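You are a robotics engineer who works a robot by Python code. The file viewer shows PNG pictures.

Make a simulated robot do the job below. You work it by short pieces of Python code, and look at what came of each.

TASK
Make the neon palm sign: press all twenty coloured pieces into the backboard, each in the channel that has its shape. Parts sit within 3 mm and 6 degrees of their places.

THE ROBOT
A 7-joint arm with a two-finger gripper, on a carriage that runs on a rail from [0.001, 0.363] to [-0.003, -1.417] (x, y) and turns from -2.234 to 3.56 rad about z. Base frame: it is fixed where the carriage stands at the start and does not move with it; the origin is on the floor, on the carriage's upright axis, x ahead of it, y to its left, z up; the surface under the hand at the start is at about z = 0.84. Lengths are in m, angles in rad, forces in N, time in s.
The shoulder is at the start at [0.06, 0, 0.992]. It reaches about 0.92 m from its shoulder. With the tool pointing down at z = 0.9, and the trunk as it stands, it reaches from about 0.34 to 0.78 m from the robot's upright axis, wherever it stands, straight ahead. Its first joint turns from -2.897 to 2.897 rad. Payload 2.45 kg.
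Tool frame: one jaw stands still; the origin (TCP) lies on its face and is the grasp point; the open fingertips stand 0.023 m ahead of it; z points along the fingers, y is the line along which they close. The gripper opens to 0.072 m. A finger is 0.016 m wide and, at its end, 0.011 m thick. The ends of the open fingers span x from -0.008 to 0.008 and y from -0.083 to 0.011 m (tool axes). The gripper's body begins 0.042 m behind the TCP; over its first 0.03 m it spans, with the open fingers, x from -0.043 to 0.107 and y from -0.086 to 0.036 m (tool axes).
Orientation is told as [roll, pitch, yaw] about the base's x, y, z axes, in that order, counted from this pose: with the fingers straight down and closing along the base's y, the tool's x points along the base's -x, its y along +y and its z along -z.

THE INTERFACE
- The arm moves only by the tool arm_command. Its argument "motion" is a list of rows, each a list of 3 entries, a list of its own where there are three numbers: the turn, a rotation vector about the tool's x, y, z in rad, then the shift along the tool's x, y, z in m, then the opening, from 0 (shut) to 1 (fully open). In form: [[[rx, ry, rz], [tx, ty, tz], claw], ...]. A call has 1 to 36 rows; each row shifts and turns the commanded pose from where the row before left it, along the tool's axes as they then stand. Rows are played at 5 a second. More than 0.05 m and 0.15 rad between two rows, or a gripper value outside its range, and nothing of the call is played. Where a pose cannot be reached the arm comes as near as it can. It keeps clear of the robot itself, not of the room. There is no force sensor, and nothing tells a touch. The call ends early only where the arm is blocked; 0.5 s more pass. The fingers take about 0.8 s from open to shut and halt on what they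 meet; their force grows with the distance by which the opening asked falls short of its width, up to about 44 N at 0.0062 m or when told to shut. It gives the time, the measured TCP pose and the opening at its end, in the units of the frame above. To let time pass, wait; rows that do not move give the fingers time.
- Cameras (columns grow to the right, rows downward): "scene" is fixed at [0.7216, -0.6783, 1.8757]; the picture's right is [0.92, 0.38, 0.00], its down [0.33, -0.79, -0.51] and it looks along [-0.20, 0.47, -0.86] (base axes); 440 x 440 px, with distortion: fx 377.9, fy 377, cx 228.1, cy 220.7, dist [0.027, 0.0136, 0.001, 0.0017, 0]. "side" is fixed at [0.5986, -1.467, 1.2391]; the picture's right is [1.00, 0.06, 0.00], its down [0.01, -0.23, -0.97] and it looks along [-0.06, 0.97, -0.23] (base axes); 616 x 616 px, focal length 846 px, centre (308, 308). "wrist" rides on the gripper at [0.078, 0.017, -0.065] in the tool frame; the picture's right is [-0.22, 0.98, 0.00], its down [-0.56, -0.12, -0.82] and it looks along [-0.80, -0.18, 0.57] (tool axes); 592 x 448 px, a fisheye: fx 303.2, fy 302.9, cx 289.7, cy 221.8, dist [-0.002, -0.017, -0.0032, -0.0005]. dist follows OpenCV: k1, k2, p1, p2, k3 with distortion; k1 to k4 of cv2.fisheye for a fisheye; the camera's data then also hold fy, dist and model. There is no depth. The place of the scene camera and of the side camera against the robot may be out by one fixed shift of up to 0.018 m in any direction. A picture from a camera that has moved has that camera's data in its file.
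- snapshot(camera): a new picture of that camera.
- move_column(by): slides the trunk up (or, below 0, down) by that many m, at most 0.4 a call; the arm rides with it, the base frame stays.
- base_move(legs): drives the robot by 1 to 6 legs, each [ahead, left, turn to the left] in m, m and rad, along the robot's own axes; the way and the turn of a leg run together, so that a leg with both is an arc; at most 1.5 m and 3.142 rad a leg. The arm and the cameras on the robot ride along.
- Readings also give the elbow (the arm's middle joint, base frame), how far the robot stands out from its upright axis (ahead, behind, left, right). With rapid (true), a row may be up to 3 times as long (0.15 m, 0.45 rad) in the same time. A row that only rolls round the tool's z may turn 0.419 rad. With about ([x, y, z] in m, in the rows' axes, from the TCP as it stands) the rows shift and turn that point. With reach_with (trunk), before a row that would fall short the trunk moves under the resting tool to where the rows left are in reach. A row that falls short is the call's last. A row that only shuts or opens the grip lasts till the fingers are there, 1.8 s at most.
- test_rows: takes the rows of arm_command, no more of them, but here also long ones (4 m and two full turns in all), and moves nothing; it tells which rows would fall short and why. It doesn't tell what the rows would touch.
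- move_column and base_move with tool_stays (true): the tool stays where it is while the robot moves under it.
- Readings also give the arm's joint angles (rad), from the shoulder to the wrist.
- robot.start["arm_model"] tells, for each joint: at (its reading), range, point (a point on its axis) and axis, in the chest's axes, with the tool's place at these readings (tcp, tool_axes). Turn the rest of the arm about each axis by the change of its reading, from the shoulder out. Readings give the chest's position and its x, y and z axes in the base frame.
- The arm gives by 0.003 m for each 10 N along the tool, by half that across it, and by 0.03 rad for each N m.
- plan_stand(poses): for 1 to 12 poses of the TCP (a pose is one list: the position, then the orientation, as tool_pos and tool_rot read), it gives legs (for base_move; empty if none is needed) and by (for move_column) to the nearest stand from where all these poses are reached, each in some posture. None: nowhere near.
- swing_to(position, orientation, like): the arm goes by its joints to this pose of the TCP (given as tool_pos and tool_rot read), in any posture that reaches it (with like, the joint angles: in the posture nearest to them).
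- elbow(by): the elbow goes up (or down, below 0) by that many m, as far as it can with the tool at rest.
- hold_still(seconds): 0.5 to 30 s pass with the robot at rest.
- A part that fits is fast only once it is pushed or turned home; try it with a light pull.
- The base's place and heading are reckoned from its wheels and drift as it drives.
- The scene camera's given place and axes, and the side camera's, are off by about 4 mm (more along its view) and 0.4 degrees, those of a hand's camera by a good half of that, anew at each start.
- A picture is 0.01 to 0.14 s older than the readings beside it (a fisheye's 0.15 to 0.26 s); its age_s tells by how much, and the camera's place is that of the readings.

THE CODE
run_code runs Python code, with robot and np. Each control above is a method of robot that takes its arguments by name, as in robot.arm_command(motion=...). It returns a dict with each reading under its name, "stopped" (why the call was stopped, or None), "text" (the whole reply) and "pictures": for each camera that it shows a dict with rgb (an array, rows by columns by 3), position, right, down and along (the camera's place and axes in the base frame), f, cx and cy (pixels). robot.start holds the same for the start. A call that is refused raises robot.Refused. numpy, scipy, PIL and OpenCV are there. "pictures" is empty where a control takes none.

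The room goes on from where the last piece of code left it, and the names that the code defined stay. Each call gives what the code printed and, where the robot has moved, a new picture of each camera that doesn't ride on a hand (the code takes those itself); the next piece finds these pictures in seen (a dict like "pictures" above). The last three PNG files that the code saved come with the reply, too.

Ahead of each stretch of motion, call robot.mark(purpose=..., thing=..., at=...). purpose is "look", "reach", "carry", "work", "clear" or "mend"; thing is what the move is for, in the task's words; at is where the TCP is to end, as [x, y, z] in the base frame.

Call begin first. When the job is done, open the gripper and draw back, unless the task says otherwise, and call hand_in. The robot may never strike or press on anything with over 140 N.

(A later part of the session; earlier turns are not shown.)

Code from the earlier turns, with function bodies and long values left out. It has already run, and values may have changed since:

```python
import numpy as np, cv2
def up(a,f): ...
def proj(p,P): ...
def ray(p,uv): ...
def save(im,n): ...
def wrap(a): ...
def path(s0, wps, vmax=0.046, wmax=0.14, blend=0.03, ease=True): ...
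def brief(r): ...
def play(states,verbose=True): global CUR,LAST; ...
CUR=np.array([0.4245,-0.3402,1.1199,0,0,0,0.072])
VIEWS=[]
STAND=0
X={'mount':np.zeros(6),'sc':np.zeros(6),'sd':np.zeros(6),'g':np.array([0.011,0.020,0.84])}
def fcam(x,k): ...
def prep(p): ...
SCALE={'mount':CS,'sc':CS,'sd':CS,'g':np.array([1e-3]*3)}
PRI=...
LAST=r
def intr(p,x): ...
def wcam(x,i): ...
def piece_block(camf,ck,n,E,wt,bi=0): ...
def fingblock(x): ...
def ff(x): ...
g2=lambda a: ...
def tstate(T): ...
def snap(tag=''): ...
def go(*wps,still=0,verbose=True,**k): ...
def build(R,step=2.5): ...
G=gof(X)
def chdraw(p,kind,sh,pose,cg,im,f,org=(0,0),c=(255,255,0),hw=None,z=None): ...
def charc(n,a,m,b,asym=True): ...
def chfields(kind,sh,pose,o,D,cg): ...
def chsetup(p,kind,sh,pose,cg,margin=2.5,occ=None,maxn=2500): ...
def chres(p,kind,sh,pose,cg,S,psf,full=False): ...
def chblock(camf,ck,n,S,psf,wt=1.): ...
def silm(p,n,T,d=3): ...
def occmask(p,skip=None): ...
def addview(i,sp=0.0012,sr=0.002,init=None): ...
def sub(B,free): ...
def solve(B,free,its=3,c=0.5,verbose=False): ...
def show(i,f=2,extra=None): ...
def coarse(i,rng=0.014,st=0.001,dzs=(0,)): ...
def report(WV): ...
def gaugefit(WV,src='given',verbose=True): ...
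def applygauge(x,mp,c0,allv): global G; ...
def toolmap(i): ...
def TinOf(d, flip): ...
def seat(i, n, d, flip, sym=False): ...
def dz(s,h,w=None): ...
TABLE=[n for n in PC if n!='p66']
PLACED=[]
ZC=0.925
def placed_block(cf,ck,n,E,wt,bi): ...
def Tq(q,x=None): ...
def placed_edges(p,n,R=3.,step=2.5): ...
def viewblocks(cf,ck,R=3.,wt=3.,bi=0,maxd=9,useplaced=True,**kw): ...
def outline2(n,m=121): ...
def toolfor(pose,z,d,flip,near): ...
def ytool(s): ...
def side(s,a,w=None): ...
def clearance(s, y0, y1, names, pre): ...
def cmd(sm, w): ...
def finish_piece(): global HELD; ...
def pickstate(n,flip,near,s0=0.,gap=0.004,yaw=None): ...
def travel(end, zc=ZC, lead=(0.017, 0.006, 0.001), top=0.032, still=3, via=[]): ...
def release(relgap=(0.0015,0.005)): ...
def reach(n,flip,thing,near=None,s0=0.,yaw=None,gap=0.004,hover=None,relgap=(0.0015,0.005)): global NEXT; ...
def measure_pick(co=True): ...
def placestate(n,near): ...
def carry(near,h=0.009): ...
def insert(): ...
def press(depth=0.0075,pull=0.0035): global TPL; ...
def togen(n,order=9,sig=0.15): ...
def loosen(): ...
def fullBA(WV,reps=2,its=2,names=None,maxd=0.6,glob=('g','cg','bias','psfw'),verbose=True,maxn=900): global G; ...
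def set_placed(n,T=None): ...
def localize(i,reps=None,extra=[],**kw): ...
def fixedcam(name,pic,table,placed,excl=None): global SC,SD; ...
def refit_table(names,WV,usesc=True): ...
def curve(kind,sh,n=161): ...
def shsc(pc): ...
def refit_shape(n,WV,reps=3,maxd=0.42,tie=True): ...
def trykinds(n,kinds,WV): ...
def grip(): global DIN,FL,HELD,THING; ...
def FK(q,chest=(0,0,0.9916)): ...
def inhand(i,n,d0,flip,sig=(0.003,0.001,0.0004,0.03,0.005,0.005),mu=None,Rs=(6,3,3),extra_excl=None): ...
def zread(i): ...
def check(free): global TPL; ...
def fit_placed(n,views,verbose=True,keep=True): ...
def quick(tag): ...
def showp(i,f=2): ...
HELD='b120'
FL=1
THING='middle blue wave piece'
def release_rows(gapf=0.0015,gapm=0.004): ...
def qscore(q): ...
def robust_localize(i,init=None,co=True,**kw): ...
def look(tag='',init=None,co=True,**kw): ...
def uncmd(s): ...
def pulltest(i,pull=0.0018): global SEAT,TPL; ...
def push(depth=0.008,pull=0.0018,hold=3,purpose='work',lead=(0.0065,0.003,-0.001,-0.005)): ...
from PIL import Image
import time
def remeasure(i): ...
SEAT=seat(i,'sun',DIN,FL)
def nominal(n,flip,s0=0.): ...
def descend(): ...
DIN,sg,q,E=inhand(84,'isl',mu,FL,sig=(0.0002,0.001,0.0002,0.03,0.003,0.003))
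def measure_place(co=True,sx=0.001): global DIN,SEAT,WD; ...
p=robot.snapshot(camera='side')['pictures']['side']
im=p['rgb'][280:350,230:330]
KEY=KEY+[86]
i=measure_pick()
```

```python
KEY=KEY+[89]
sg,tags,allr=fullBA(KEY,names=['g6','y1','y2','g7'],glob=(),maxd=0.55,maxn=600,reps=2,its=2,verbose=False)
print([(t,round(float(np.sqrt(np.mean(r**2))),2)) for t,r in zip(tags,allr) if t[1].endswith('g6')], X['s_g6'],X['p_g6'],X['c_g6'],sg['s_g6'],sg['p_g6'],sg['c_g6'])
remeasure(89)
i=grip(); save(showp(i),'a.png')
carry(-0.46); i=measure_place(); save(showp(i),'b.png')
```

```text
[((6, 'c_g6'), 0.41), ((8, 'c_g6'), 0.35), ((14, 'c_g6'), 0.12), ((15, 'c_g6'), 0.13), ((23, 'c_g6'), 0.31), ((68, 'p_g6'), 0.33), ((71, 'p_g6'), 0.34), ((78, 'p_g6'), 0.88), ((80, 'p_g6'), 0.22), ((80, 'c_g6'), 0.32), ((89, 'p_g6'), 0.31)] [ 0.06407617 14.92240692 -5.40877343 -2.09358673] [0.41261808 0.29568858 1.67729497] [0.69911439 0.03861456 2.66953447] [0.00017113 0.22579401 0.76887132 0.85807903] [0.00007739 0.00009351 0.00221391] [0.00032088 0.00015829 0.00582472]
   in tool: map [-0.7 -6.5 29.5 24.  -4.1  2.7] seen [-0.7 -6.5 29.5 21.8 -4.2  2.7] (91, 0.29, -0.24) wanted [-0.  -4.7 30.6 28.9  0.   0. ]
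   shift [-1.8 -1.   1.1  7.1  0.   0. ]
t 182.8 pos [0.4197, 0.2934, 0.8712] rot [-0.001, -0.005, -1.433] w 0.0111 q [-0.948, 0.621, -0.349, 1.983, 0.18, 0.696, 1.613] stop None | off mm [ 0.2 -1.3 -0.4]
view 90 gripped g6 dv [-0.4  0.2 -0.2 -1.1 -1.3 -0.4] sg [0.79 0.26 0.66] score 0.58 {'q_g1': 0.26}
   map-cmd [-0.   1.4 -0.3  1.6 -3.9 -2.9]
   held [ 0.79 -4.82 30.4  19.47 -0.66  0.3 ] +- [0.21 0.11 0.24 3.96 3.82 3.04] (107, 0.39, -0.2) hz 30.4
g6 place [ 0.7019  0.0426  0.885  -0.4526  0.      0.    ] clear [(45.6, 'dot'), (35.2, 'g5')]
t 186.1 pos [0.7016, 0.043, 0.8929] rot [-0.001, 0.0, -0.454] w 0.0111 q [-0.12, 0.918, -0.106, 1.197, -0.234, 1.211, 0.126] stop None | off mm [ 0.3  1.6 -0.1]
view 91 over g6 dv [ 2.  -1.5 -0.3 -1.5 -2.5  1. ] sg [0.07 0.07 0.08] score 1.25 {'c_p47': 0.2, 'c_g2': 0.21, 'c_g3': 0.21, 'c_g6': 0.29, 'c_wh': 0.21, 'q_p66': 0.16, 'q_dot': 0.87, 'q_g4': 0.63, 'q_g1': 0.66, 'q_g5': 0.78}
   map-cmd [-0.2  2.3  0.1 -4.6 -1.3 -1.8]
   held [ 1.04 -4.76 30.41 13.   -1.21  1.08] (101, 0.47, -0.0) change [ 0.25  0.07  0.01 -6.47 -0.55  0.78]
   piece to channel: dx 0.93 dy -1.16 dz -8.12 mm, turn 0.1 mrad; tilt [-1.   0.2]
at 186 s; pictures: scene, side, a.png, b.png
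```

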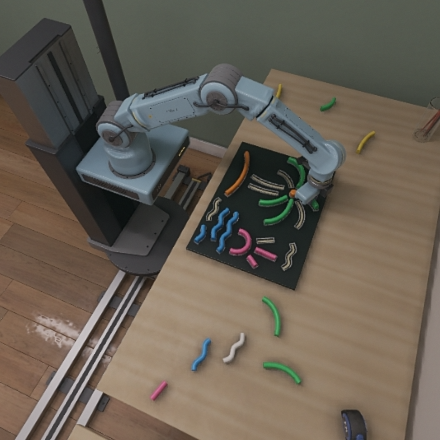

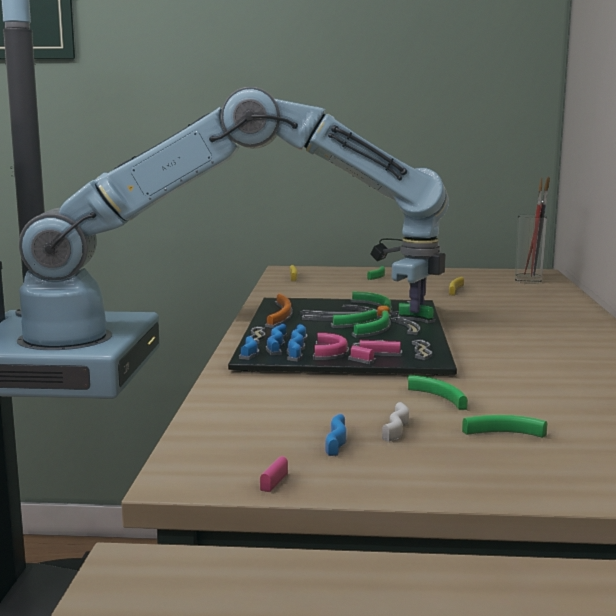

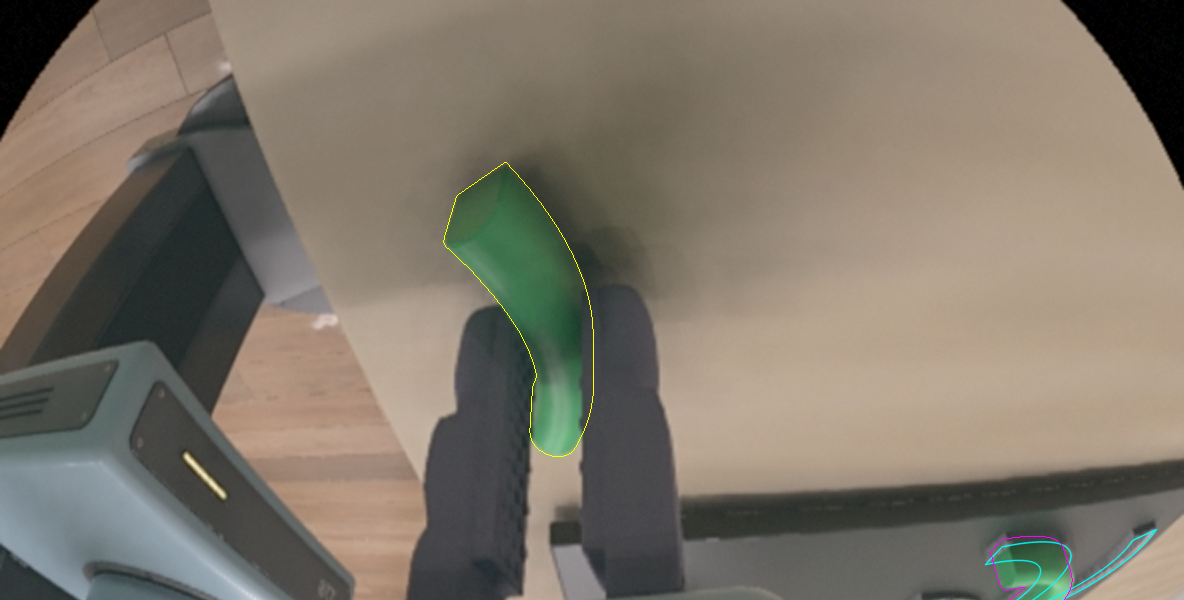

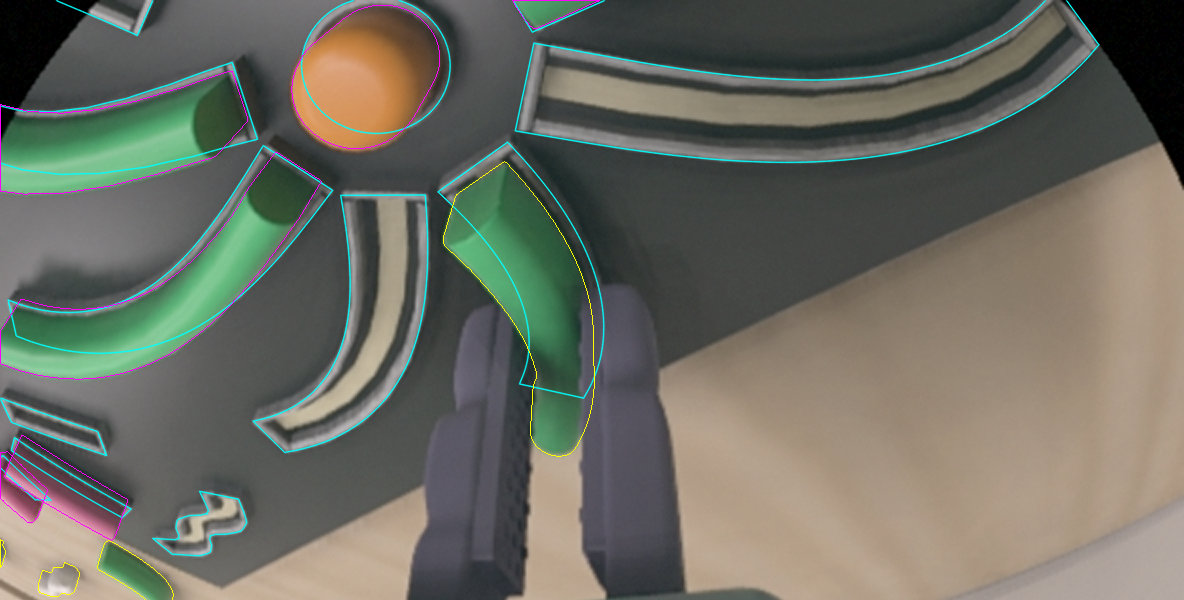

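```python
KEY=KEY+[91]
sg,tags,allr=fullBA(KEY,names=['g6','g2','g3'],glob=(),maxd=0.55,maxn=600,reps=2,its=2,verbose=False)
print([(t,round(float(np.sqrt(np.mean(r**2))),2)) for t,r in zip(tags,allr) if t[1].endswith('c_g6')], X['s_g6'],X['c_g6'],sg['c_g6'])
tiles=[]
for k in (6,8,14,15,23,80,91,17):
    p=wcam(X,k); c=proj(p,np.r_[X['c_g6'][:2],0.857]); f=4
    im=up(g2(p['rgb']),f); chdraw(p,'arc',X['s_g6'],X['c_g6'],X['cg'],im,f,hw=X['cg'][6],z=X['cg'][0]+X['cg'][5],c=(0,255,255))
    im=np.pad(im,((300,300),(300,300),(0,0))); u,v=np.clip((c*f).astype(int),0,[592*f,448*f])+300
    tiles.append(im[v-200:v+200,u-200:u+200])
save(np.vstack([np.hstack(tiles[:4]),np.hstack(tiles[4:])]),'a.png')
```

```text
[((6, 'c_g6'), 0.42), ((8, 'c_g6'), 0.35), ((14, 'c_g6'), 0.13), ((15, 'c_g6'), 0.13), ((23, 'c_g6'), 0.31), ((80, 'c_g6'), 0.32), ((91, 'c_g6'), 0.34)] [ 0.06419928 14.75675355 -6.309702   -2.5909695 ] [0.69879632 0.03877577 2.67178938] [0.00012657 0.00008058 0.00340364]
at 186 s; pictures: a.png
```

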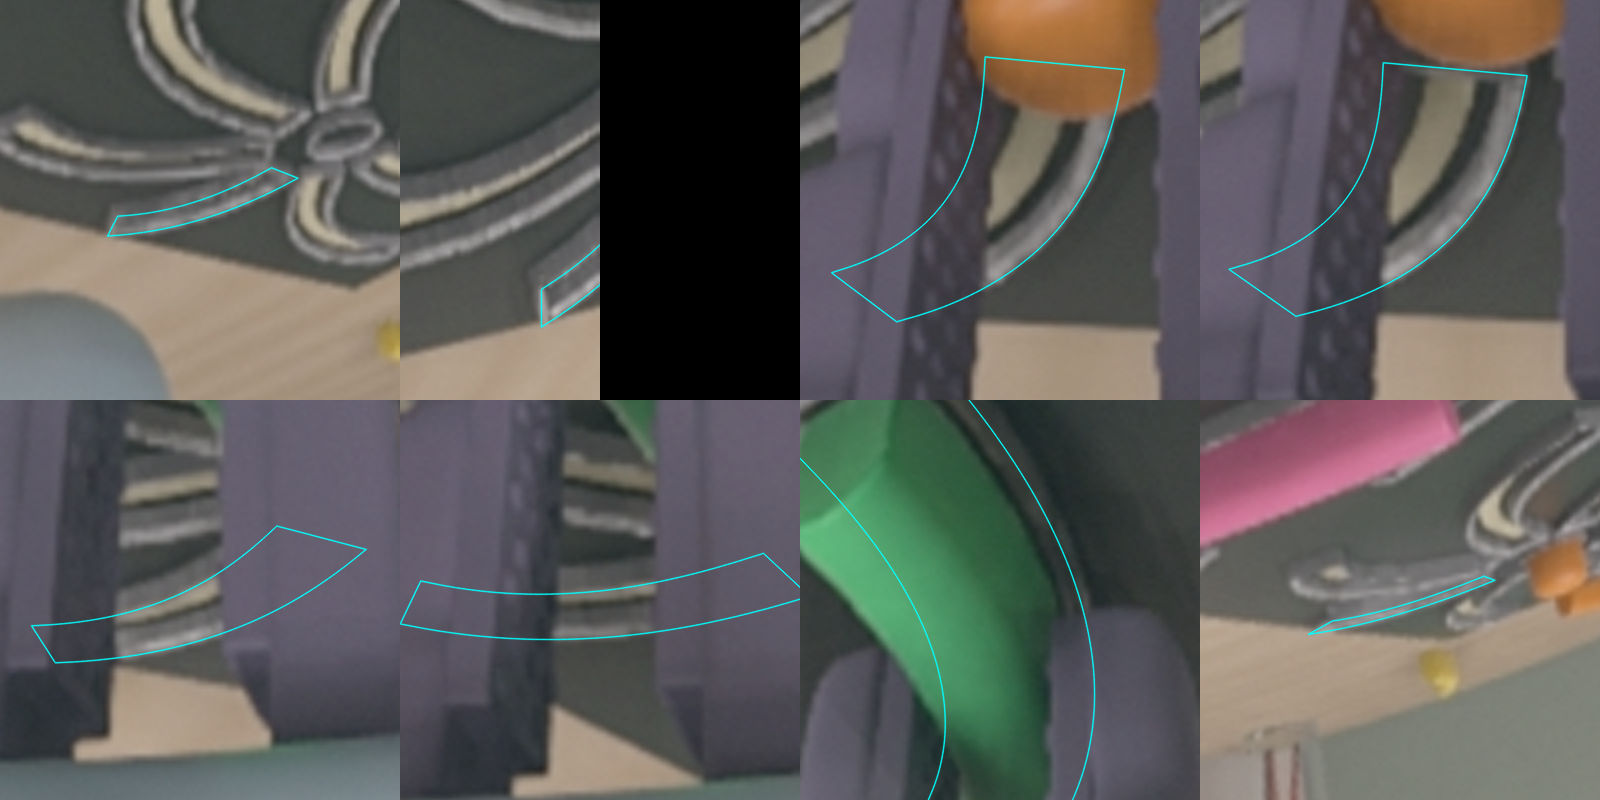

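```python
d,sg,q,E=inhand(91,'g6',DIN,FL,sig=(0.001,0.0007,0.0002,0.015,0.003,0.003)); d2,sg,q2,E=inhand(90,'g6',DIN,FL,sig=(0.001,0.0007,0.0002,0.015,0.003,0.003))
print((d*1000).round(2),q,(d2*1000).round(2),q2); DIN=(d+d2)/2; VIEWS[91]['Tin']=TinOf(DIN,FL); SEAT=seat(91,'g6',DIN,FL)
i,ok=push(); save(showp(i),'a.png')
```

```text
[ 0.92 -4.65 30.41 11.21 -1.52  1.27] (102, 0.46, 0.0) [ 0.71 -4.76 30.43 20.02 -1.54  1.28] (111, 0.39, -0.2)
   piece to channel: dx 0.46 dy -1.16 dz -8.12 mm, turn 3.1 mrad; tilt [-0.6  0.1]
t 187.6 pos [0.7008, 0.0415, 0.8863] rot [0.003, -0.001, -0.454] w 0.0111 q [-0.117, 0.929, -0.105, 1.201, -0.229, 1.192, 0.129] stop None | off mm [-1.   1.2  9.4]
view 92 press g6 dv [ 2.2 -0.4 -0.5 -0.7 -3.6  1.2] sg [0.08 0.1  0.08] score 1.14 {'c_p47': 0.18, 'c_g2': 0.21, 'c_g3': 0.21, 'c_g6': 0.26, 'q_p66': 0.19, 'q_dot': 0.7, 'q_g4': 0.54, 'q_g1': 0.74, 'q_g5': 0.5}
   map-cmd [-0.4  2.5  9.  -7.1 -1.3 -3.9]
   piece to channel: dx 0.09 dy -0.01 dz -0.89 mm, turn 2.4 mrad; tilt [-2.6 -0.3]
t 188.7 pos [0.7008, 0.0418, 0.8866] rot [0.002, 0.001, -0.454] w 0.0111 q [-0.117, 0.927, -0.105, 1.203, -0.227, 1.196, 0.127] stop None | off mm [-1.   1.5 -1. ]
view 93 pull g6 dv [ 1.1  0.6 -0.4 -2.2 -3.4 -0.6] sg [0.08 0.1  0.07] score 1.19 {'c_p47': 0.18, 'c_g2': 0.21, 'c_g3': 0.21, 'c_g6': 0.3, 'q_p66': 0.25, 'q_dot': 0.76, 'q_g4': 0.49, 'q_g1': 0.77, 'q_g5': 0.54}
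   map-cmd [-0.3  2.9 -1.4 -7.5 -1.1 -1.4]
   FAST depth 0.89 moved [-0.06  0.42  0.23] read rise [-0.6  0.3 -0.1]
at 189 s; pictures: scene, side, a.png
```

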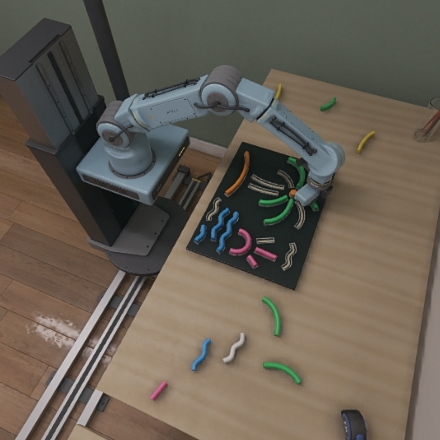

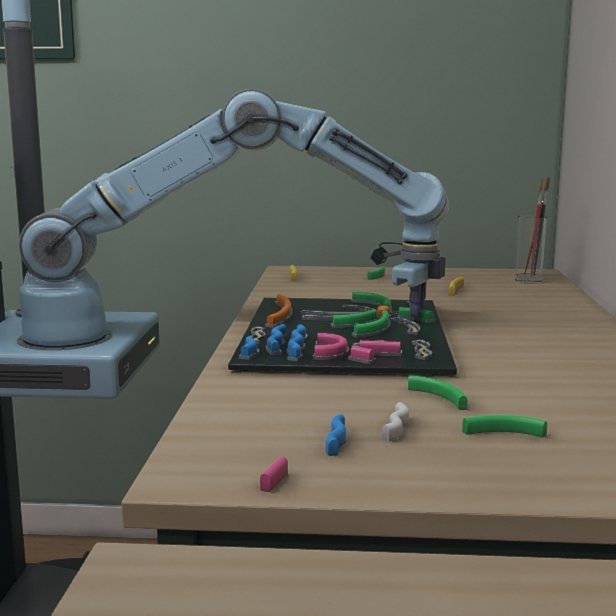

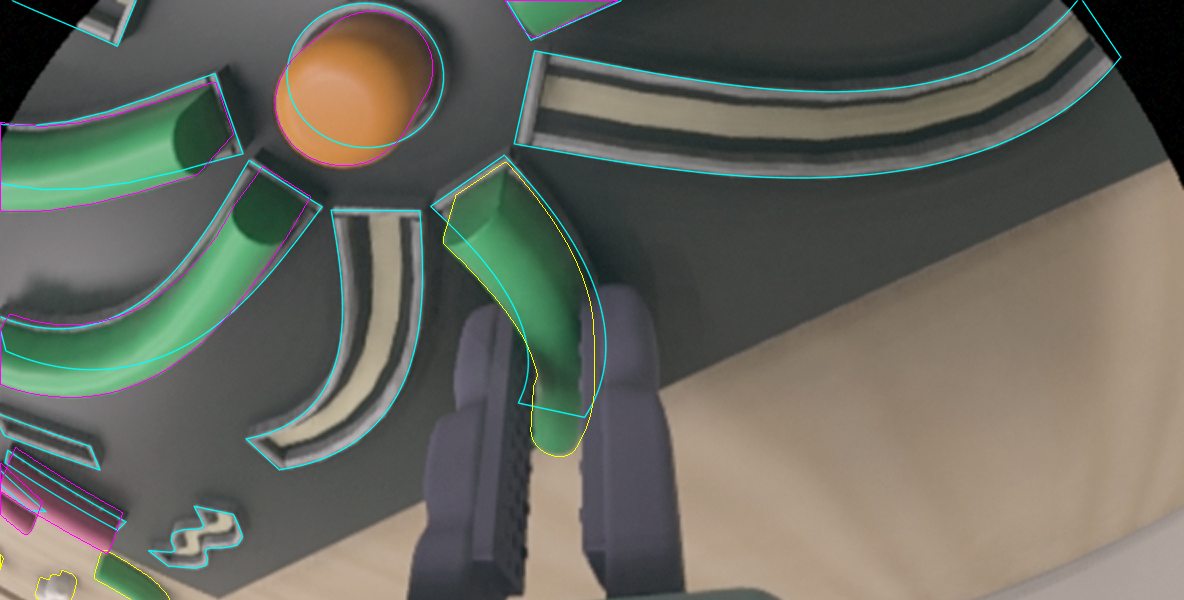

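```python
def P6(s): return [float(v) for v in (s[0],s[1],s[2],s[4],s[5],wrap(s[3]))]
def poses(n,fl,s0=0.):
    d,wd=nominal(n,fl,s0); a=side(np.r_[toolfor(X['p_'+n],G['zt'],d,fl,0.),0],0.004); b=np.r_[toolfor(X['c_'+n],X['cg'][0],d,fl,0.),0]
    return [P6(a),P6(dz(a,0.055)),P6(dz(b,-0.008)),P6(dz(b,0.04))]
for combo in ([('y2',1,0)],[('y2',0,0)],[('y2',1,0.02)],[('y2',1,0),('y1',1,0),('g7',0,0)],[('y1',1,0),('g7',0,0)]):
    ps=sum([poses(*c) for c in combo],[]); r=robot.plan_stand(poses=ps); print(combo,np.round(ps[0],3),r['text'][:400])
p=fcam(X,'sc')
for uv in ((421,137),(354,425)):
    D=ray(p,np.array([uv],float))[0]; print(p['position']+D*(0.841-p['position'][2])/D[2])
print(robot.start['arm_model'])
```

```text
[('y2', 1, 0)] [ 0.807  0.365  0.872  0.     0.    -1.842] legs: None
by: None
[('y2', 0, 0)] [0.79  0.37  0.872 0.    0.    1.3  ] legs: None
by: None
[('y2', 1, 0.02)] [ 0.803  0.347  0.872  0.     0.    -1.74 ] legs: None
by: None
[('y2', 1, 0), ('y1', 1, 0), ('g7', 0, 0)] [ 0.807  0.365  0.872  0.     0.    -1.842] legs: None
by: None
[('y1', 1, 0), ('g7', 0, 0)] [0.431 0.486 0.872 0.    0.    1.683] legs: [[0.0006, 0.298, 0.0]]
by: 0.0
[0.98342506 0.47458074 0.841     ]
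[ 0.96886614 -0.51987384  0.841     ]
{'at': [0.78994, 0.35343, 0.0569, 1.5139, -0.46234, 1.51529, -1.17251], 'range': [[-2.86234, 2.86234], [-1.46608, 2.05949], [-2.56563, 2.56563], [0.03491, 2.56563], [-2.86234, 2.86234], [-2.86234, 2.86234], [-3.00197, 3.00197]], 'point': [[0.06, 0.0, -0.1684], [0.06, 0.0, 0.0], [0.0897, -0.0299, 0.1142], [0.1857, -0.1237, 0.3676], [0.2673, -0.1979, 0.3739], [0.4244, -0.3386, 0.3096], [0.4244, -0.3386, 0.2396]], 'axis': [[0.0, 0.0, -1.0], [0.7103, 0.7039, 0.0], [0.2436, -0.2458, 0.9382], [0.6716, 0.7406, 0.0197], [0.7124, -0.6383, -0.2916], [0.7982, 0.3358, -0.5001], [0.0001, 0.0, -1.0]], 'slides': [False, False, False, False, False, False, False], 'tcp': [0.4244, -0.3386, 0.128], 'tool_axes': [[-1.0, 0.0001, -0.0001], [0.0001, 1.0, 0.0], [0.0001, 0.0, -1.0]]}
at 189 s; pictures: scene, side
```

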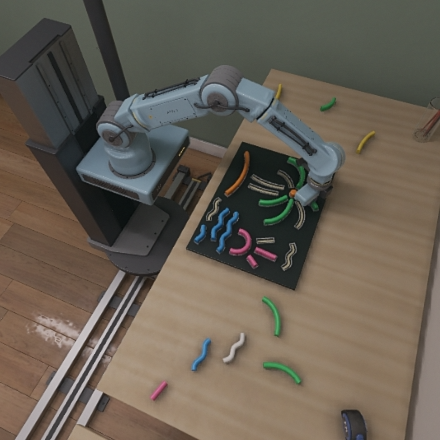

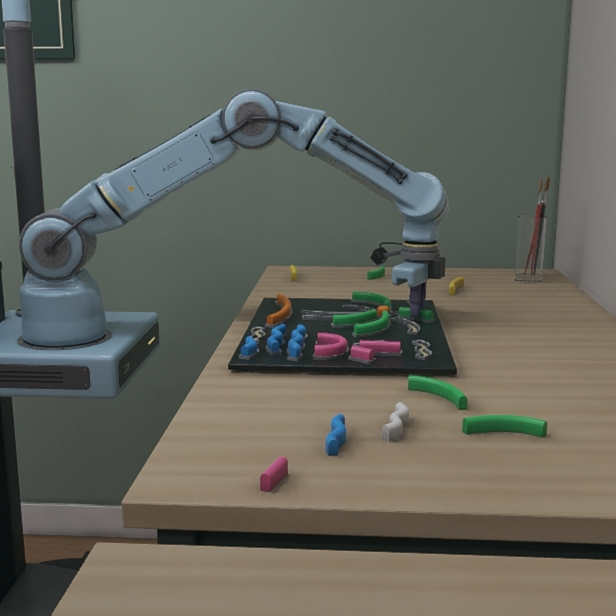

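```python
s='''
def ride(dy):
    # drive along the rail with the arm riding; keep the commanded pose and the map in step
    global STAND,CUR,LAST
    b0=np.array(LAST['robot x, y, heading']); t0=np.array(LAST['tool_pos']); c0=np.array(LAST['chest position'])
    r=robot.base_move(legs=[[0.,float(dy),0.]]); b1=np.array(r['robot x, y, heading'])
    print(brief(r),'base',b0,'->',b1,'tool moved',(np.array(r['tool_pos'])-t0).round(4),'chest moved',(np.array(r['chest position'])-c0).round(4))
    if r['stopped']: print(r['text'])
    CUR=CUR.copy(); CUR[:2]+=b1[:2]-b0[:2]; LAST=r
    old=X['st%d'%STAND].copy() if STAND else np.zeros(3); STAND+=1; k='st%d'%STAND
    X[k]=old; SCALE[k]=np.array([1e-3,1e-3,2e-3]); PRI[k]=(old.copy(),np.array([0.002,0.01,0.003])); return r
def register(tag='',rng=0.014):
    # first picture from a new stand: find the stand's offset against the map
    p=snap(tag); i=len(VIEWS)-1; k='st%d'%STAND
    p['table']=list(TABLE); p['placed']=list(PLACED); p['held']=HELD; p['Tin']=TinOf(DIN,FL) if HELD else None
    addview(i,sp=0.01,sr=0.003); print('coarse',coarse(i,rng=rng,st=0.001)); sg,q=localize(i)
    dl=tstate(toolmap(i))[:2]-uncmd(CUR)[:2]-np.array([0.0002,0.0016]); X[k][:2]+=dl; print('stand offset',(X[k]*1000).round(1),q)
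    addview(i,sp=0.0012,sr=0.003); sg,q=robust_localize(i)
    print('view',i,'dv',(X['v%d'%i]*1000).round(1),'score %.2f'%qscore(q),q,'map-cmd',((tstate(toolmap(i))-uncmd(CUR)[:6]+np.pi)%(2*np.pi)*1000-np.pi*1000).round(1)); return i
'''
open('lib28.py','w').write(s); exec(s)
g_,d,wd=pickstate('g7',0,-2.04); NEXT=dict(n='g7',flip=0,d=d,wd=wd,s0=0.,thing='green leaf',yaw=None)
DY=0.36; pre=g_.copy(); pre[1]-=DY; pre[2]=ZC
release()
robot.mark(purpose='reach',thing='green leaf',at=g_[:3].tolist())
a=CUR.copy(); a[2]=ZC
play(path(CUR,[a,pre],blend=0.022))
r=ride(DY); print(r['text'])
```

```text
g7 pick [ 0.6442  0.4978  0.8715 -2.0423  0.      0.    ] clear [(171.4, 'y2'), (168.3, 'y1')]
t 193.2 pos [0.6476, 0.134, 0.9247] rot [-0.001, -0.001, -2.045] w 0.0228 q [-0.529, 0.838, -0.539, 1.384, 0.119, 1.229, 1.609] stop None | off mm [ 0.5 -0.8 -0.3]
t 195.7 pos [0.6468, 0.4886, 0.9241] rot [-0.001, -0.001, -2.045] w 0.0228 q [-0.527, 0.838, -0.539, 1.384, 0.119, 1.229, 1.609] stop None base [ 0.0004 -0.001   0.    ] -> [0.0009 0.3525 0.002 ] tool moved [-0.0008  0.3546 -0.0006] chest moved [0.0006 0.3543 0.0002]
t: 195.7
tool_pos: [0.6468, 0.4886, 0.9241]
tool_rot: [-0.001, -0.001, -2.045]
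grip_width: 0.0228
joint angles: [-0.527, 0.838, -0.539, 1.384, 0.119, 1.229, 1.609]
elbow: [0.3483, 0.4996, 1.2387]
trunk travel left (down, up): [-0.475, 0.115]
robot x, y, heading: [0.0009, 0.3525, 0.002]
stands out: [0.725, 0.228, 0.225, 1.981]
chest position: [0.0007, 0.3538, 0.9916]
chest axes: [[1.0, 0.0, 0.0], [0.0, 1.0, -0.0001], [0.0, 0.0001, 1.0]]
at 196 s; pictures: scene, side
```

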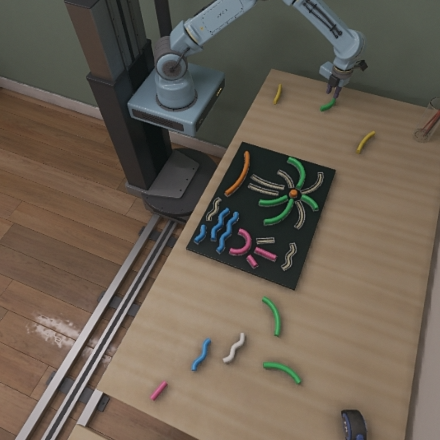

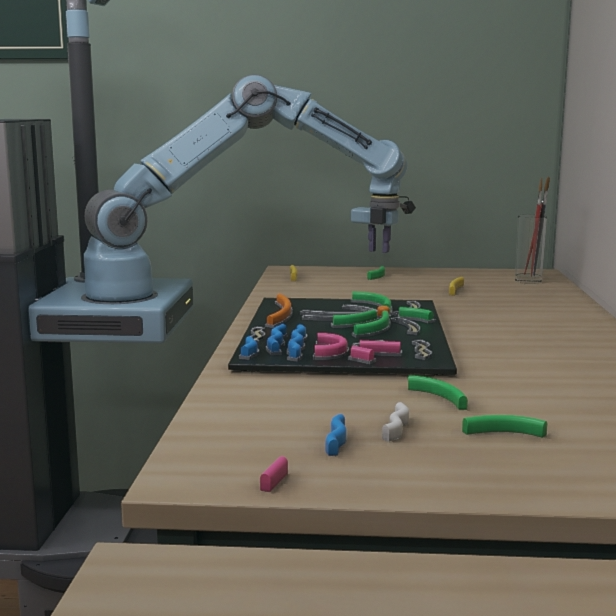

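```python
time.sleep(0.3)
i=register('stand north'); save(showp(i),'a.png'); print(CUR)
```

```text
coarse [-0.002  0.004  0.   ]
stand offset [-0.6  2.3  0. ] {'p_g7': 0.65, 'p_y1': 0.82, 'p_y2': 0.25}
view 94 dv [-0.3 -0.   0.5 -2.9 -4.3  1.3] score 1.16 {'p_g7': 0.47, 'p_y1': 0.87, 'p_y2': 0.22} map-cmd [ 0.3  1.7  0.3 -5.8 -4.2 -0.5]
[ 0.6476157   0.4883056   0.925      -2.04230416  0.          0.          0.0232654 ]
at 196 s; pictures: a.png
```

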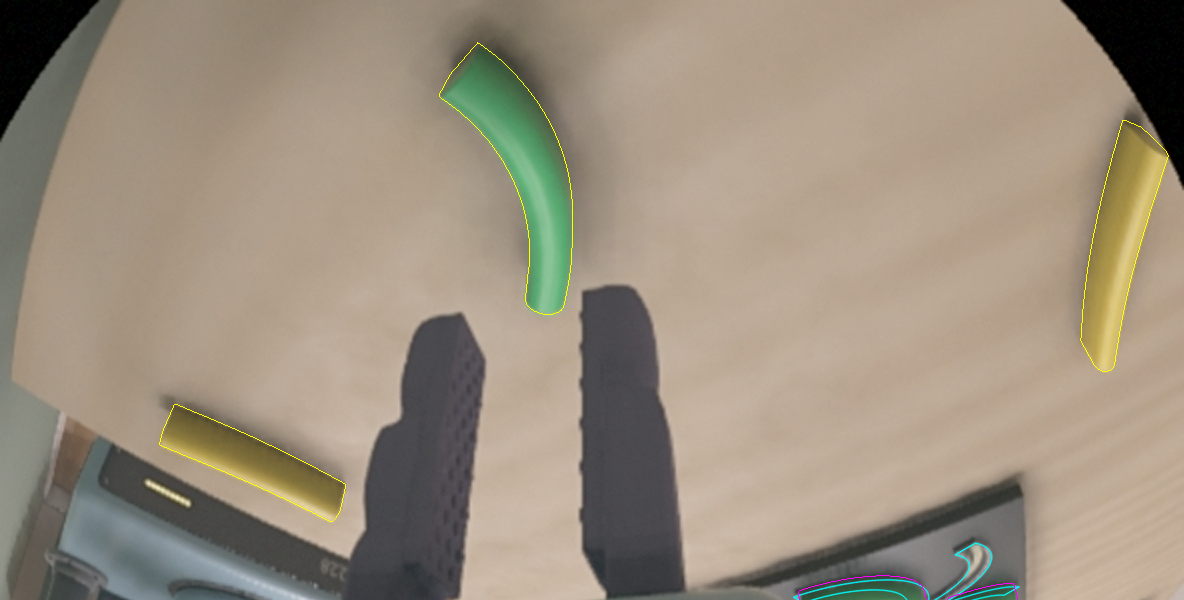

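```python
KEY=KEY+[94]
sg,tags,allr=fullBA(KEY,names=['g7','y1','y2'],glob=(),maxd=0.55,maxn=600,reps=2,its=2,verbose=False)
print([(t,round(float(np.sqrt(np.mean(r**2))),2)) for t,r in zip(tags,allr) if t[0]==94]); 
for n in ('g7','y1','y2'): print(n,X['s_'+n].round(4),X['p_'+n].round(4),X['c_'+n].round(4))
s='''
def lower(n,flip,thing,s0=0.,gap=0.004,near=None):
    # straight down from the travel height to the grasp pose
    global NEXT
    g_,d,wd=pickstate(n,flip,CUR[3] if near is None else near,s0,gap); NEXT=dict(n=n,flip=flip,d=d,wd=wd,s0=s0,thing=thing,yaw=None)
    robot.mark(purpose='reach',thing=thing,at=g_[:3].tolist())
    play([dz(g_,0.038)*0.7+0.3*np.r_[CUR[:2],g_[2]+0.038,CUR[3:]]]+[dz(g_,h) for h in (0.019,0.006,0.001,0,0,0)])
'''
open('lib29.py','w').write(s); exec(s)
lower('g7',0,'green leaf'); i=measure_pick(); save(showp(i),'a.png')
```

```text
[((94, 'p_g7'), 0.47), ((94, 'p_y1'), 0.91), ((94, 'p_y2'), 0.27), ((94, 'q_g6'), 0.89)]
g7 [ 0.0784 13.1429  5.2528 -2.5586] [0.6399 0.4999 1.1316] [0.6017 0.1045 2.4924]
y1 [ 0.0967  3.2487 -1.3585 -1.7581] [0.4403 0.4869 1.675 ] [0.5428 0.0263 0.0289]
y2 [ 0.1124  4.5825 -1.7884 -1.9071] [ 0.7988  0.3677 -1.8586] [ 0.5449  0.0573 -0.0572]
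g7 pick [ 0.644   0.4977  0.8715 -2.0443  0.      0.    ] clear [(171.5, 'y2'), (168.2, 'y1')]
t 197.2 pos [0.6479, 0.4927, 0.8708] rot [-0.003, 0.002, -2.043] w 0.0228 q [-0.524, 0.909, -0.513, 1.417, 0.199, 1.11, 1.625] stop None | off mm [0.3 0.3 0.3]
view 95 at g7 dv [ 0.6 -0.6 -0.3 -0.7 -1.5  2.2] sg [0.12 0.09 0.15] score 1.38 {'p_g7': 0.52, 'p_y1': 1.07, 'p_y2': 0.27}
   map-cmd [ 0.3  1.8  0.5 -3.2 -2.9  0.6]
   in tool: map [ -0.5  -8.1  30.2 -37.6  -2.9  -0.6] seen [ -0.6  -8.1  30.2 -35.6  -2.9  -0.4] (93, 0.52, -0.28) wanted [ -0.   -4.7  30.6 -34.3   0.    0. ]
   shift [-3.4  1.1  0.4  1.3  0.   0. ]
at 197 s; pictures: scene, side, a.png
```

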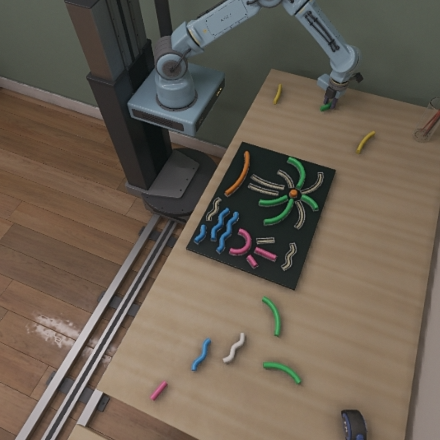

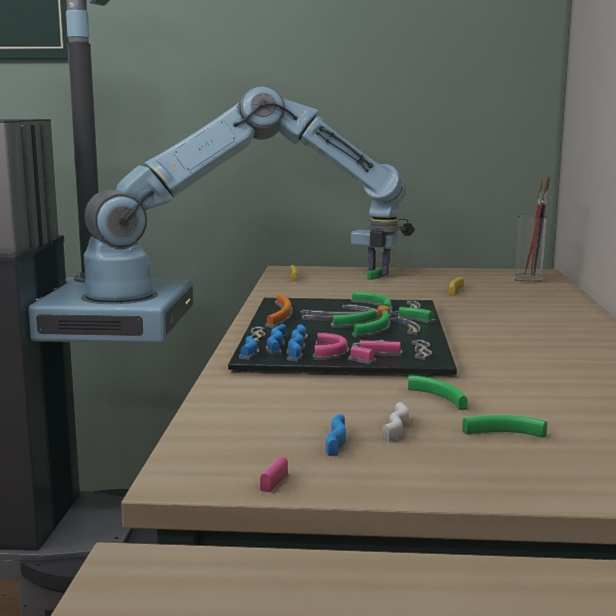

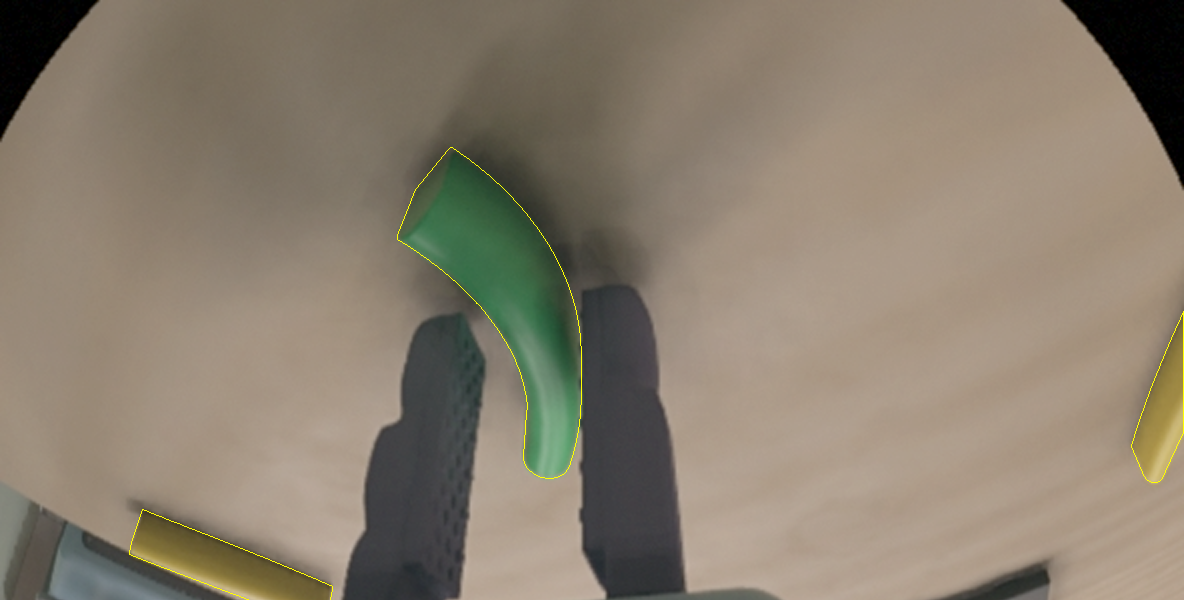

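```python
i=grip(); save(showp(i),'a.png')
carry(-0.68); i=measure_place(); save(showp(i),'b.png')
```

```text
t 198.3 pos [0.6451, 0.4938, 0.8696] rot [-0.003, 0.002, -2.043] w 0.0111 q [-0.527, 0.904, -0.513, 1.428, 0.202, 1.103, 1.627] stop None | off mm [ 0.2  0.6 -1.4]
view 96 gripped g7 dv [-0.3 -1.  -0.1  1.2 -3.5  3. ] sg [0.73 0.17 0.16] score 1.36 {'p_y1': 0.95, 'p_y2': 0.27}
   map-cmd [ 0.8  1.9  0.  -5.1 -1.6  2.2]
   held [ -0.55  -4.52  30.06 -41.33  -0.89  -0.24] +- [0.34 0.11 0.28 4.31 3.82 2.97] (91, 0.52, -0.14) hz 30.05
g7 place [ 0.6041  0.1083  0.8846 -0.6905  0.      0.    ] clear [(23.4, 'g1'), (38.2, 'g1')]
t 202.0 pos [0.6021, 0.1056, 0.8916] rot [-0.001, 0.007, -0.695] w 0.0111 q [0.342, 0.813, -0.15, 1.436, -0.148, 1.063, -0.122] stop None | off mm [-2.1  0.8 -1. ]
view 97 over g7 dv [-0.8  0.6  0.1  0.4 -0.7 -0. ] sg [0.13 0.1  0.08] score 1.14 {'c_g2': 0.19, 'c_g3': 0.17, 'c_g7': 0.29, 'c_y1': 0.2, 'c_y2': 0.19, 'q_g4': 0.45, 'q_g1': 0.79}
   map-cmd [-1.3 -0.2 -1.2 -4.2 -1.7  5.8]
   held [ -0.09  -4.97  30.07 -40.37  -0.81  -0.14] (111, 0.45, -0.11) change [ 0.46 -0.45  0.01  0.97  0.08  0.1 ]
   piece to channel: dx 2.49 dy 1.32 dz -6.83 mm, turn 4.9 mrad; tilt [5.6 0.6]
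at 202 s; pictures: scene, side, a.png, b.png
```

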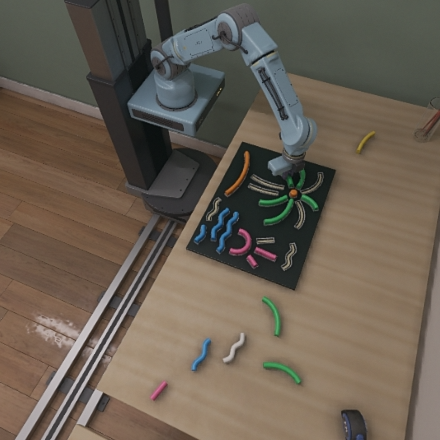

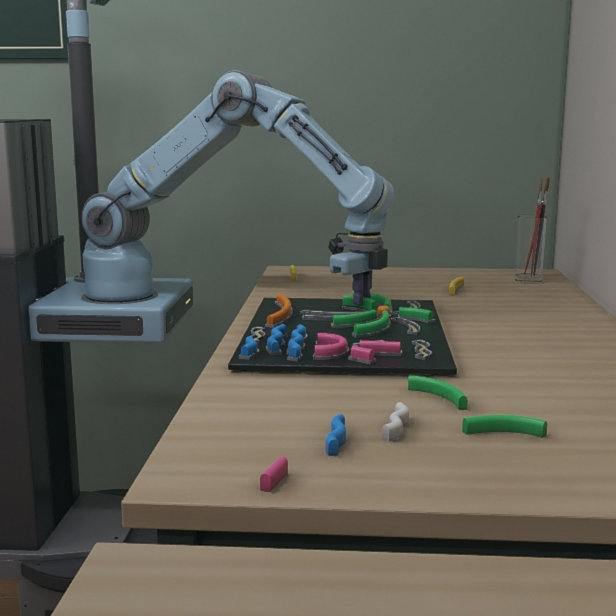

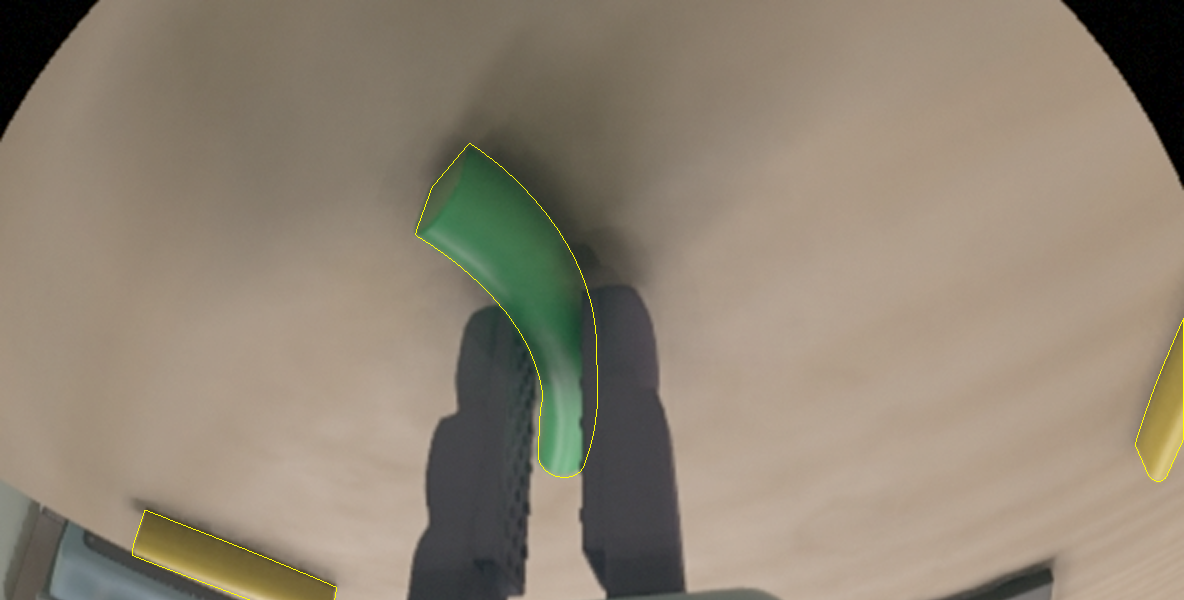

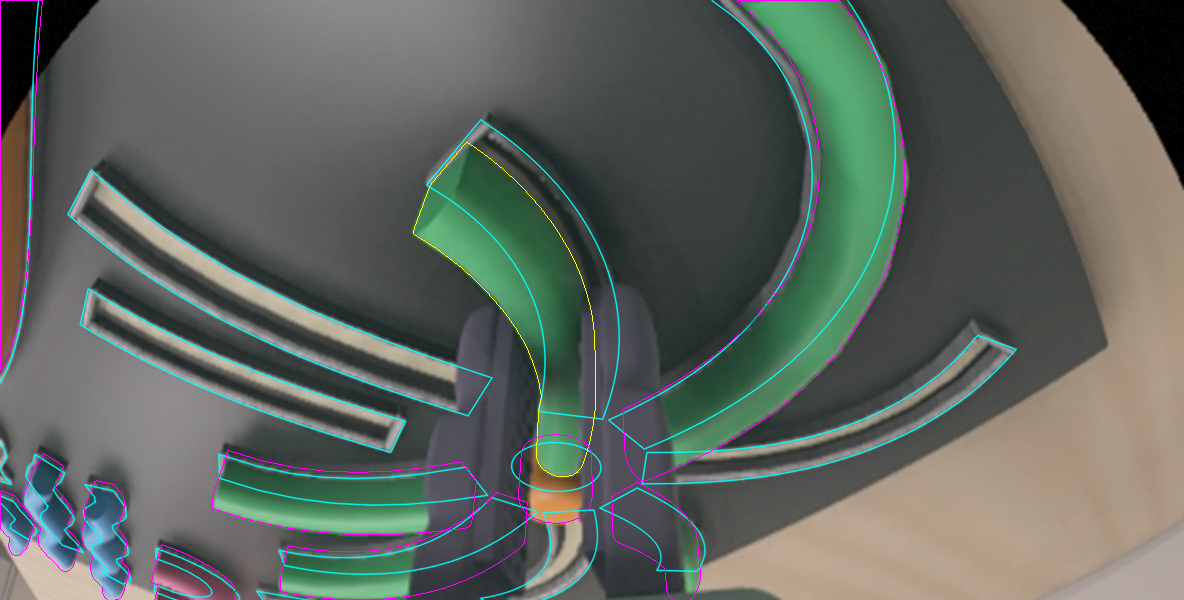

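```python
SEAT[:2]=CUR[:2]+0.85*(SEAT[:2]-CUR[:2])
i,ok=push(lead=(0.0068,0.006,0.003,-0.001,-0.005)); save(showp(i),'a.png')
```

```text
t 203.7 pos [0.605, 0.107, 0.885] rot [-0.001, 0.001, -0.685] w 0.0111 q [0.339, 0.826, -0.148, 1.433, -0.145, 1.047, -0.12] stop None | off mm [-1.3  1.   7.2]
view 98 press g7 dv [ 0.2  1.4  1.3  2.2 -0.4  1.1] sg [0.14 0.1  0.08] score 1.19 {'c_g2': 0.19, 'c_g3': 0.17, 'c_g7': 0.27, 'c_y1': 0.21, 'c_y2': 0.18, 'q_g4': 0.54, 'q_g1': 0.9}
   map-cmd [-0.9  0.   7.6 -3.6 -1.6  3.6]
   piece to channel: dx -0.08 dy 0.06 dz -0.77 mm, turn -0.6 mrad; tilt [3.5 0.6]
t 204.8 pos [0.6055, 0.1063, 0.8871] rot [-0.002, 0.005, -0.683] w 0.0111 q [0.339, 0.819, -0.147, 1.431, -0.148, 1.059, -0.126] stop None | off mm [-0.8  0.3 -1.3]
view 99 pull g7 dv [-0.8 -1.3  2.1  0.5 -2.6  3.7] sg [0.13 0.1  0.08] score 1.19 {'c_g2': 0.19, 'c_g3': 0.17, 'c_g7': 0.29, 'c_y1': 0.21, 'c_y2': 0.19, 'q_g4': 0.52, 'q_g1': 0.88}
   map-cmd [-0.8  0.  -2.  -3.1 -0.6  5.4]
   NOT FAST? depth 0.77 moved [0.06 0.04 0.96] read rise [3.5 2.1 3.9]
at 205 s; pictures: scene, side, a.png
```

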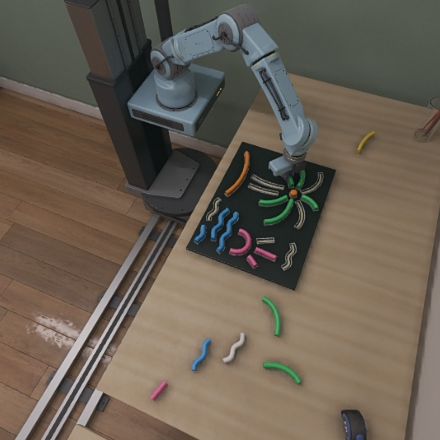

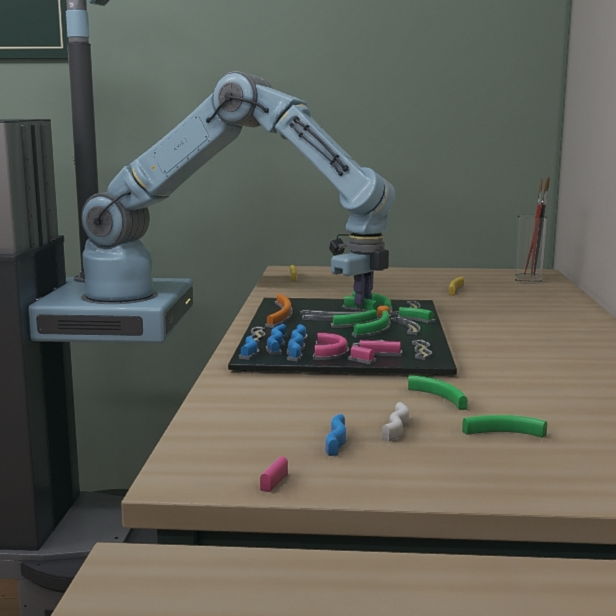

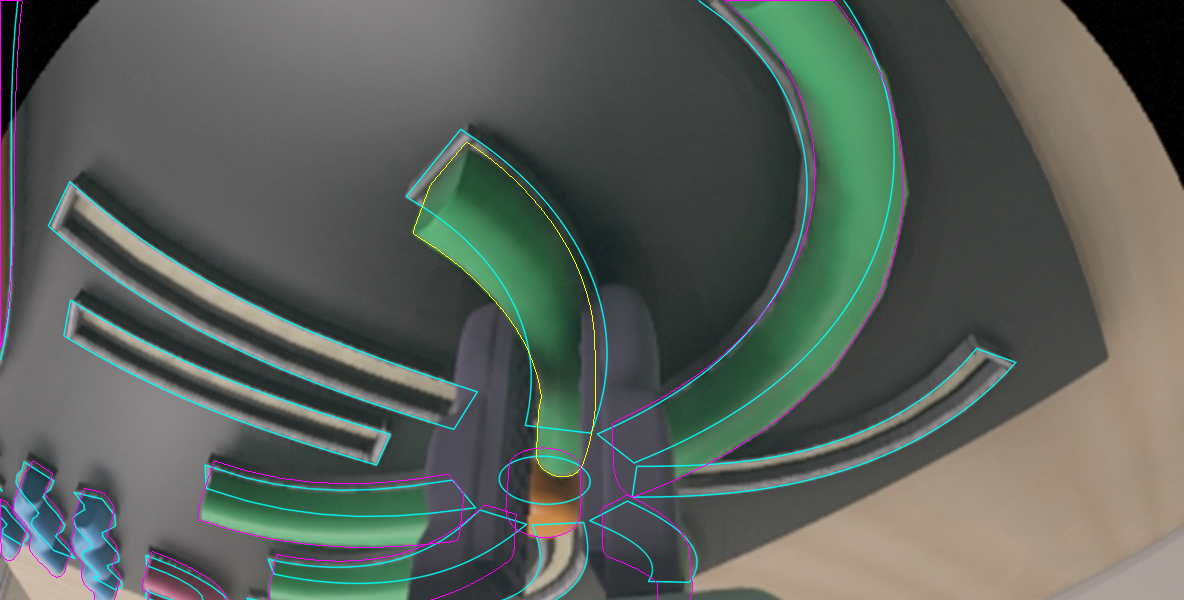

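```python
j=look('after pull g7',init=X['v99'],co=False); seat(j,HELD,DIN,FL)
for k in (97,98,99,j): print(k,'cmd z %.4f'%VIEWS[k]['cur'][2],'map z %.4f'%toolmap(k)[2,3],'reads',(zread(k)*1000).round(1),VIEWS[k].get('age_s'))
for k,v in enumerate(VIEWS):
    if v['tag'].split()[0] in ('over','pull','press') and k>60: print(k,v['tag'],'map-cmd z %.1f'%((toolmap(k)[2,3]-v['cur'][2])*1000),(zread(k)*1000).round(1))
```

```text
view 100 after pull g7 dv [-0.6 -1.3  2.2  0.4 -3.4  3.6] sg [0.13 0.1  0.08] score 1.20 {'c_g2': 0.2, 'c_g3': 0.17, 'c_g7': 0.3, 'c_y1': 0.21, 'c_y2': 0.18, 'q_g4': 0.51, 'q_g1': 0.88}
   map-cmd [-0.7  0.  -2.  -3.6 -1.2  5.4]
   piece to channel: dx -0.22 dy -0.02 dz -1.70 mm, turn -0.6 mrad; tilt [5.2 0.2]
97 cmd z 0.8926 map z 0.8915 reads [-1.5 -1.  -1.5] 0.25
98 cmd z 0.8778 map z 0.8854 reads [7.4 7.2 6.3] 0.25
99 cmd z 0.8884 map z 0.8864 reads [ 0.3 -1.3 -0.4] 0.251
100 cmd z 0.8884 map z 0.8863 reads [ 0.3 -1.3 -0.4] 0.251
63 over b146 map-cmd z 1.0 [2.2 0.6 1.2]
64 press b146 map-cmd z 8.8 [8.2 8.3 8.2]
65 pull b146 map-cmd z -0.6 [-1.3 -1.1 -1.3]
68 over g1 map-cmd z 1.6 [1.7 1.7 1.7]
69 press g1 map-cmd z 9.8 [9.1 9.3 8.4]
70 pull g1 map-cmd z -0.3 [-0.9 -0.8 -1.9]
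73 over sun map-cmd z -0.4 [ 0.7  0.5 -1.3]
76 press sun map-cmd z 8.2 [8.3 7.1 7.4]
77 pull sun map-cmd z -1.6 [-1.4 -2.6 -1.8]
80 over g5 map-cmd z 1.3 [1.  1.  1.5]
81 press g5 map-cmd z 8.9 [9.  7.4 7.1]
82 pull g5 map-cmd z -0.3 [-0.2 -1.7 -0.5]
85 over isl map-cmd z 1.3 [1.2 0.7 0.5]
86 over isl map-cmd z 0.3 [ 0.2 -1.5 -0.1]
87 press isl map-cmd z 9.1 [9.5 8.2 8.3]
88 pull isl map-cmd z -1.0 [-0.7 -2.  -1.4]
91 over g6 map-cmd z 0.1 [ 1.  -0.1 -0.6]
92 press g6 map-cmd z 9.0 [9.  9.4 7.8]
93 pull g6 map-cmd z -1.4 [-2.3 -1.  -3. ]
97 over g7 map-cmd z -1.2 [-1.5 -1.  -1.5]
98 press g7 map-cmd z 7.6 [7.4 7.2 6.3]
99 pull g7 map-cmd z -2.0 [ 0.3 -1.3 -0.4]
at 205 s; pictures: none, as the robot has not moved
```

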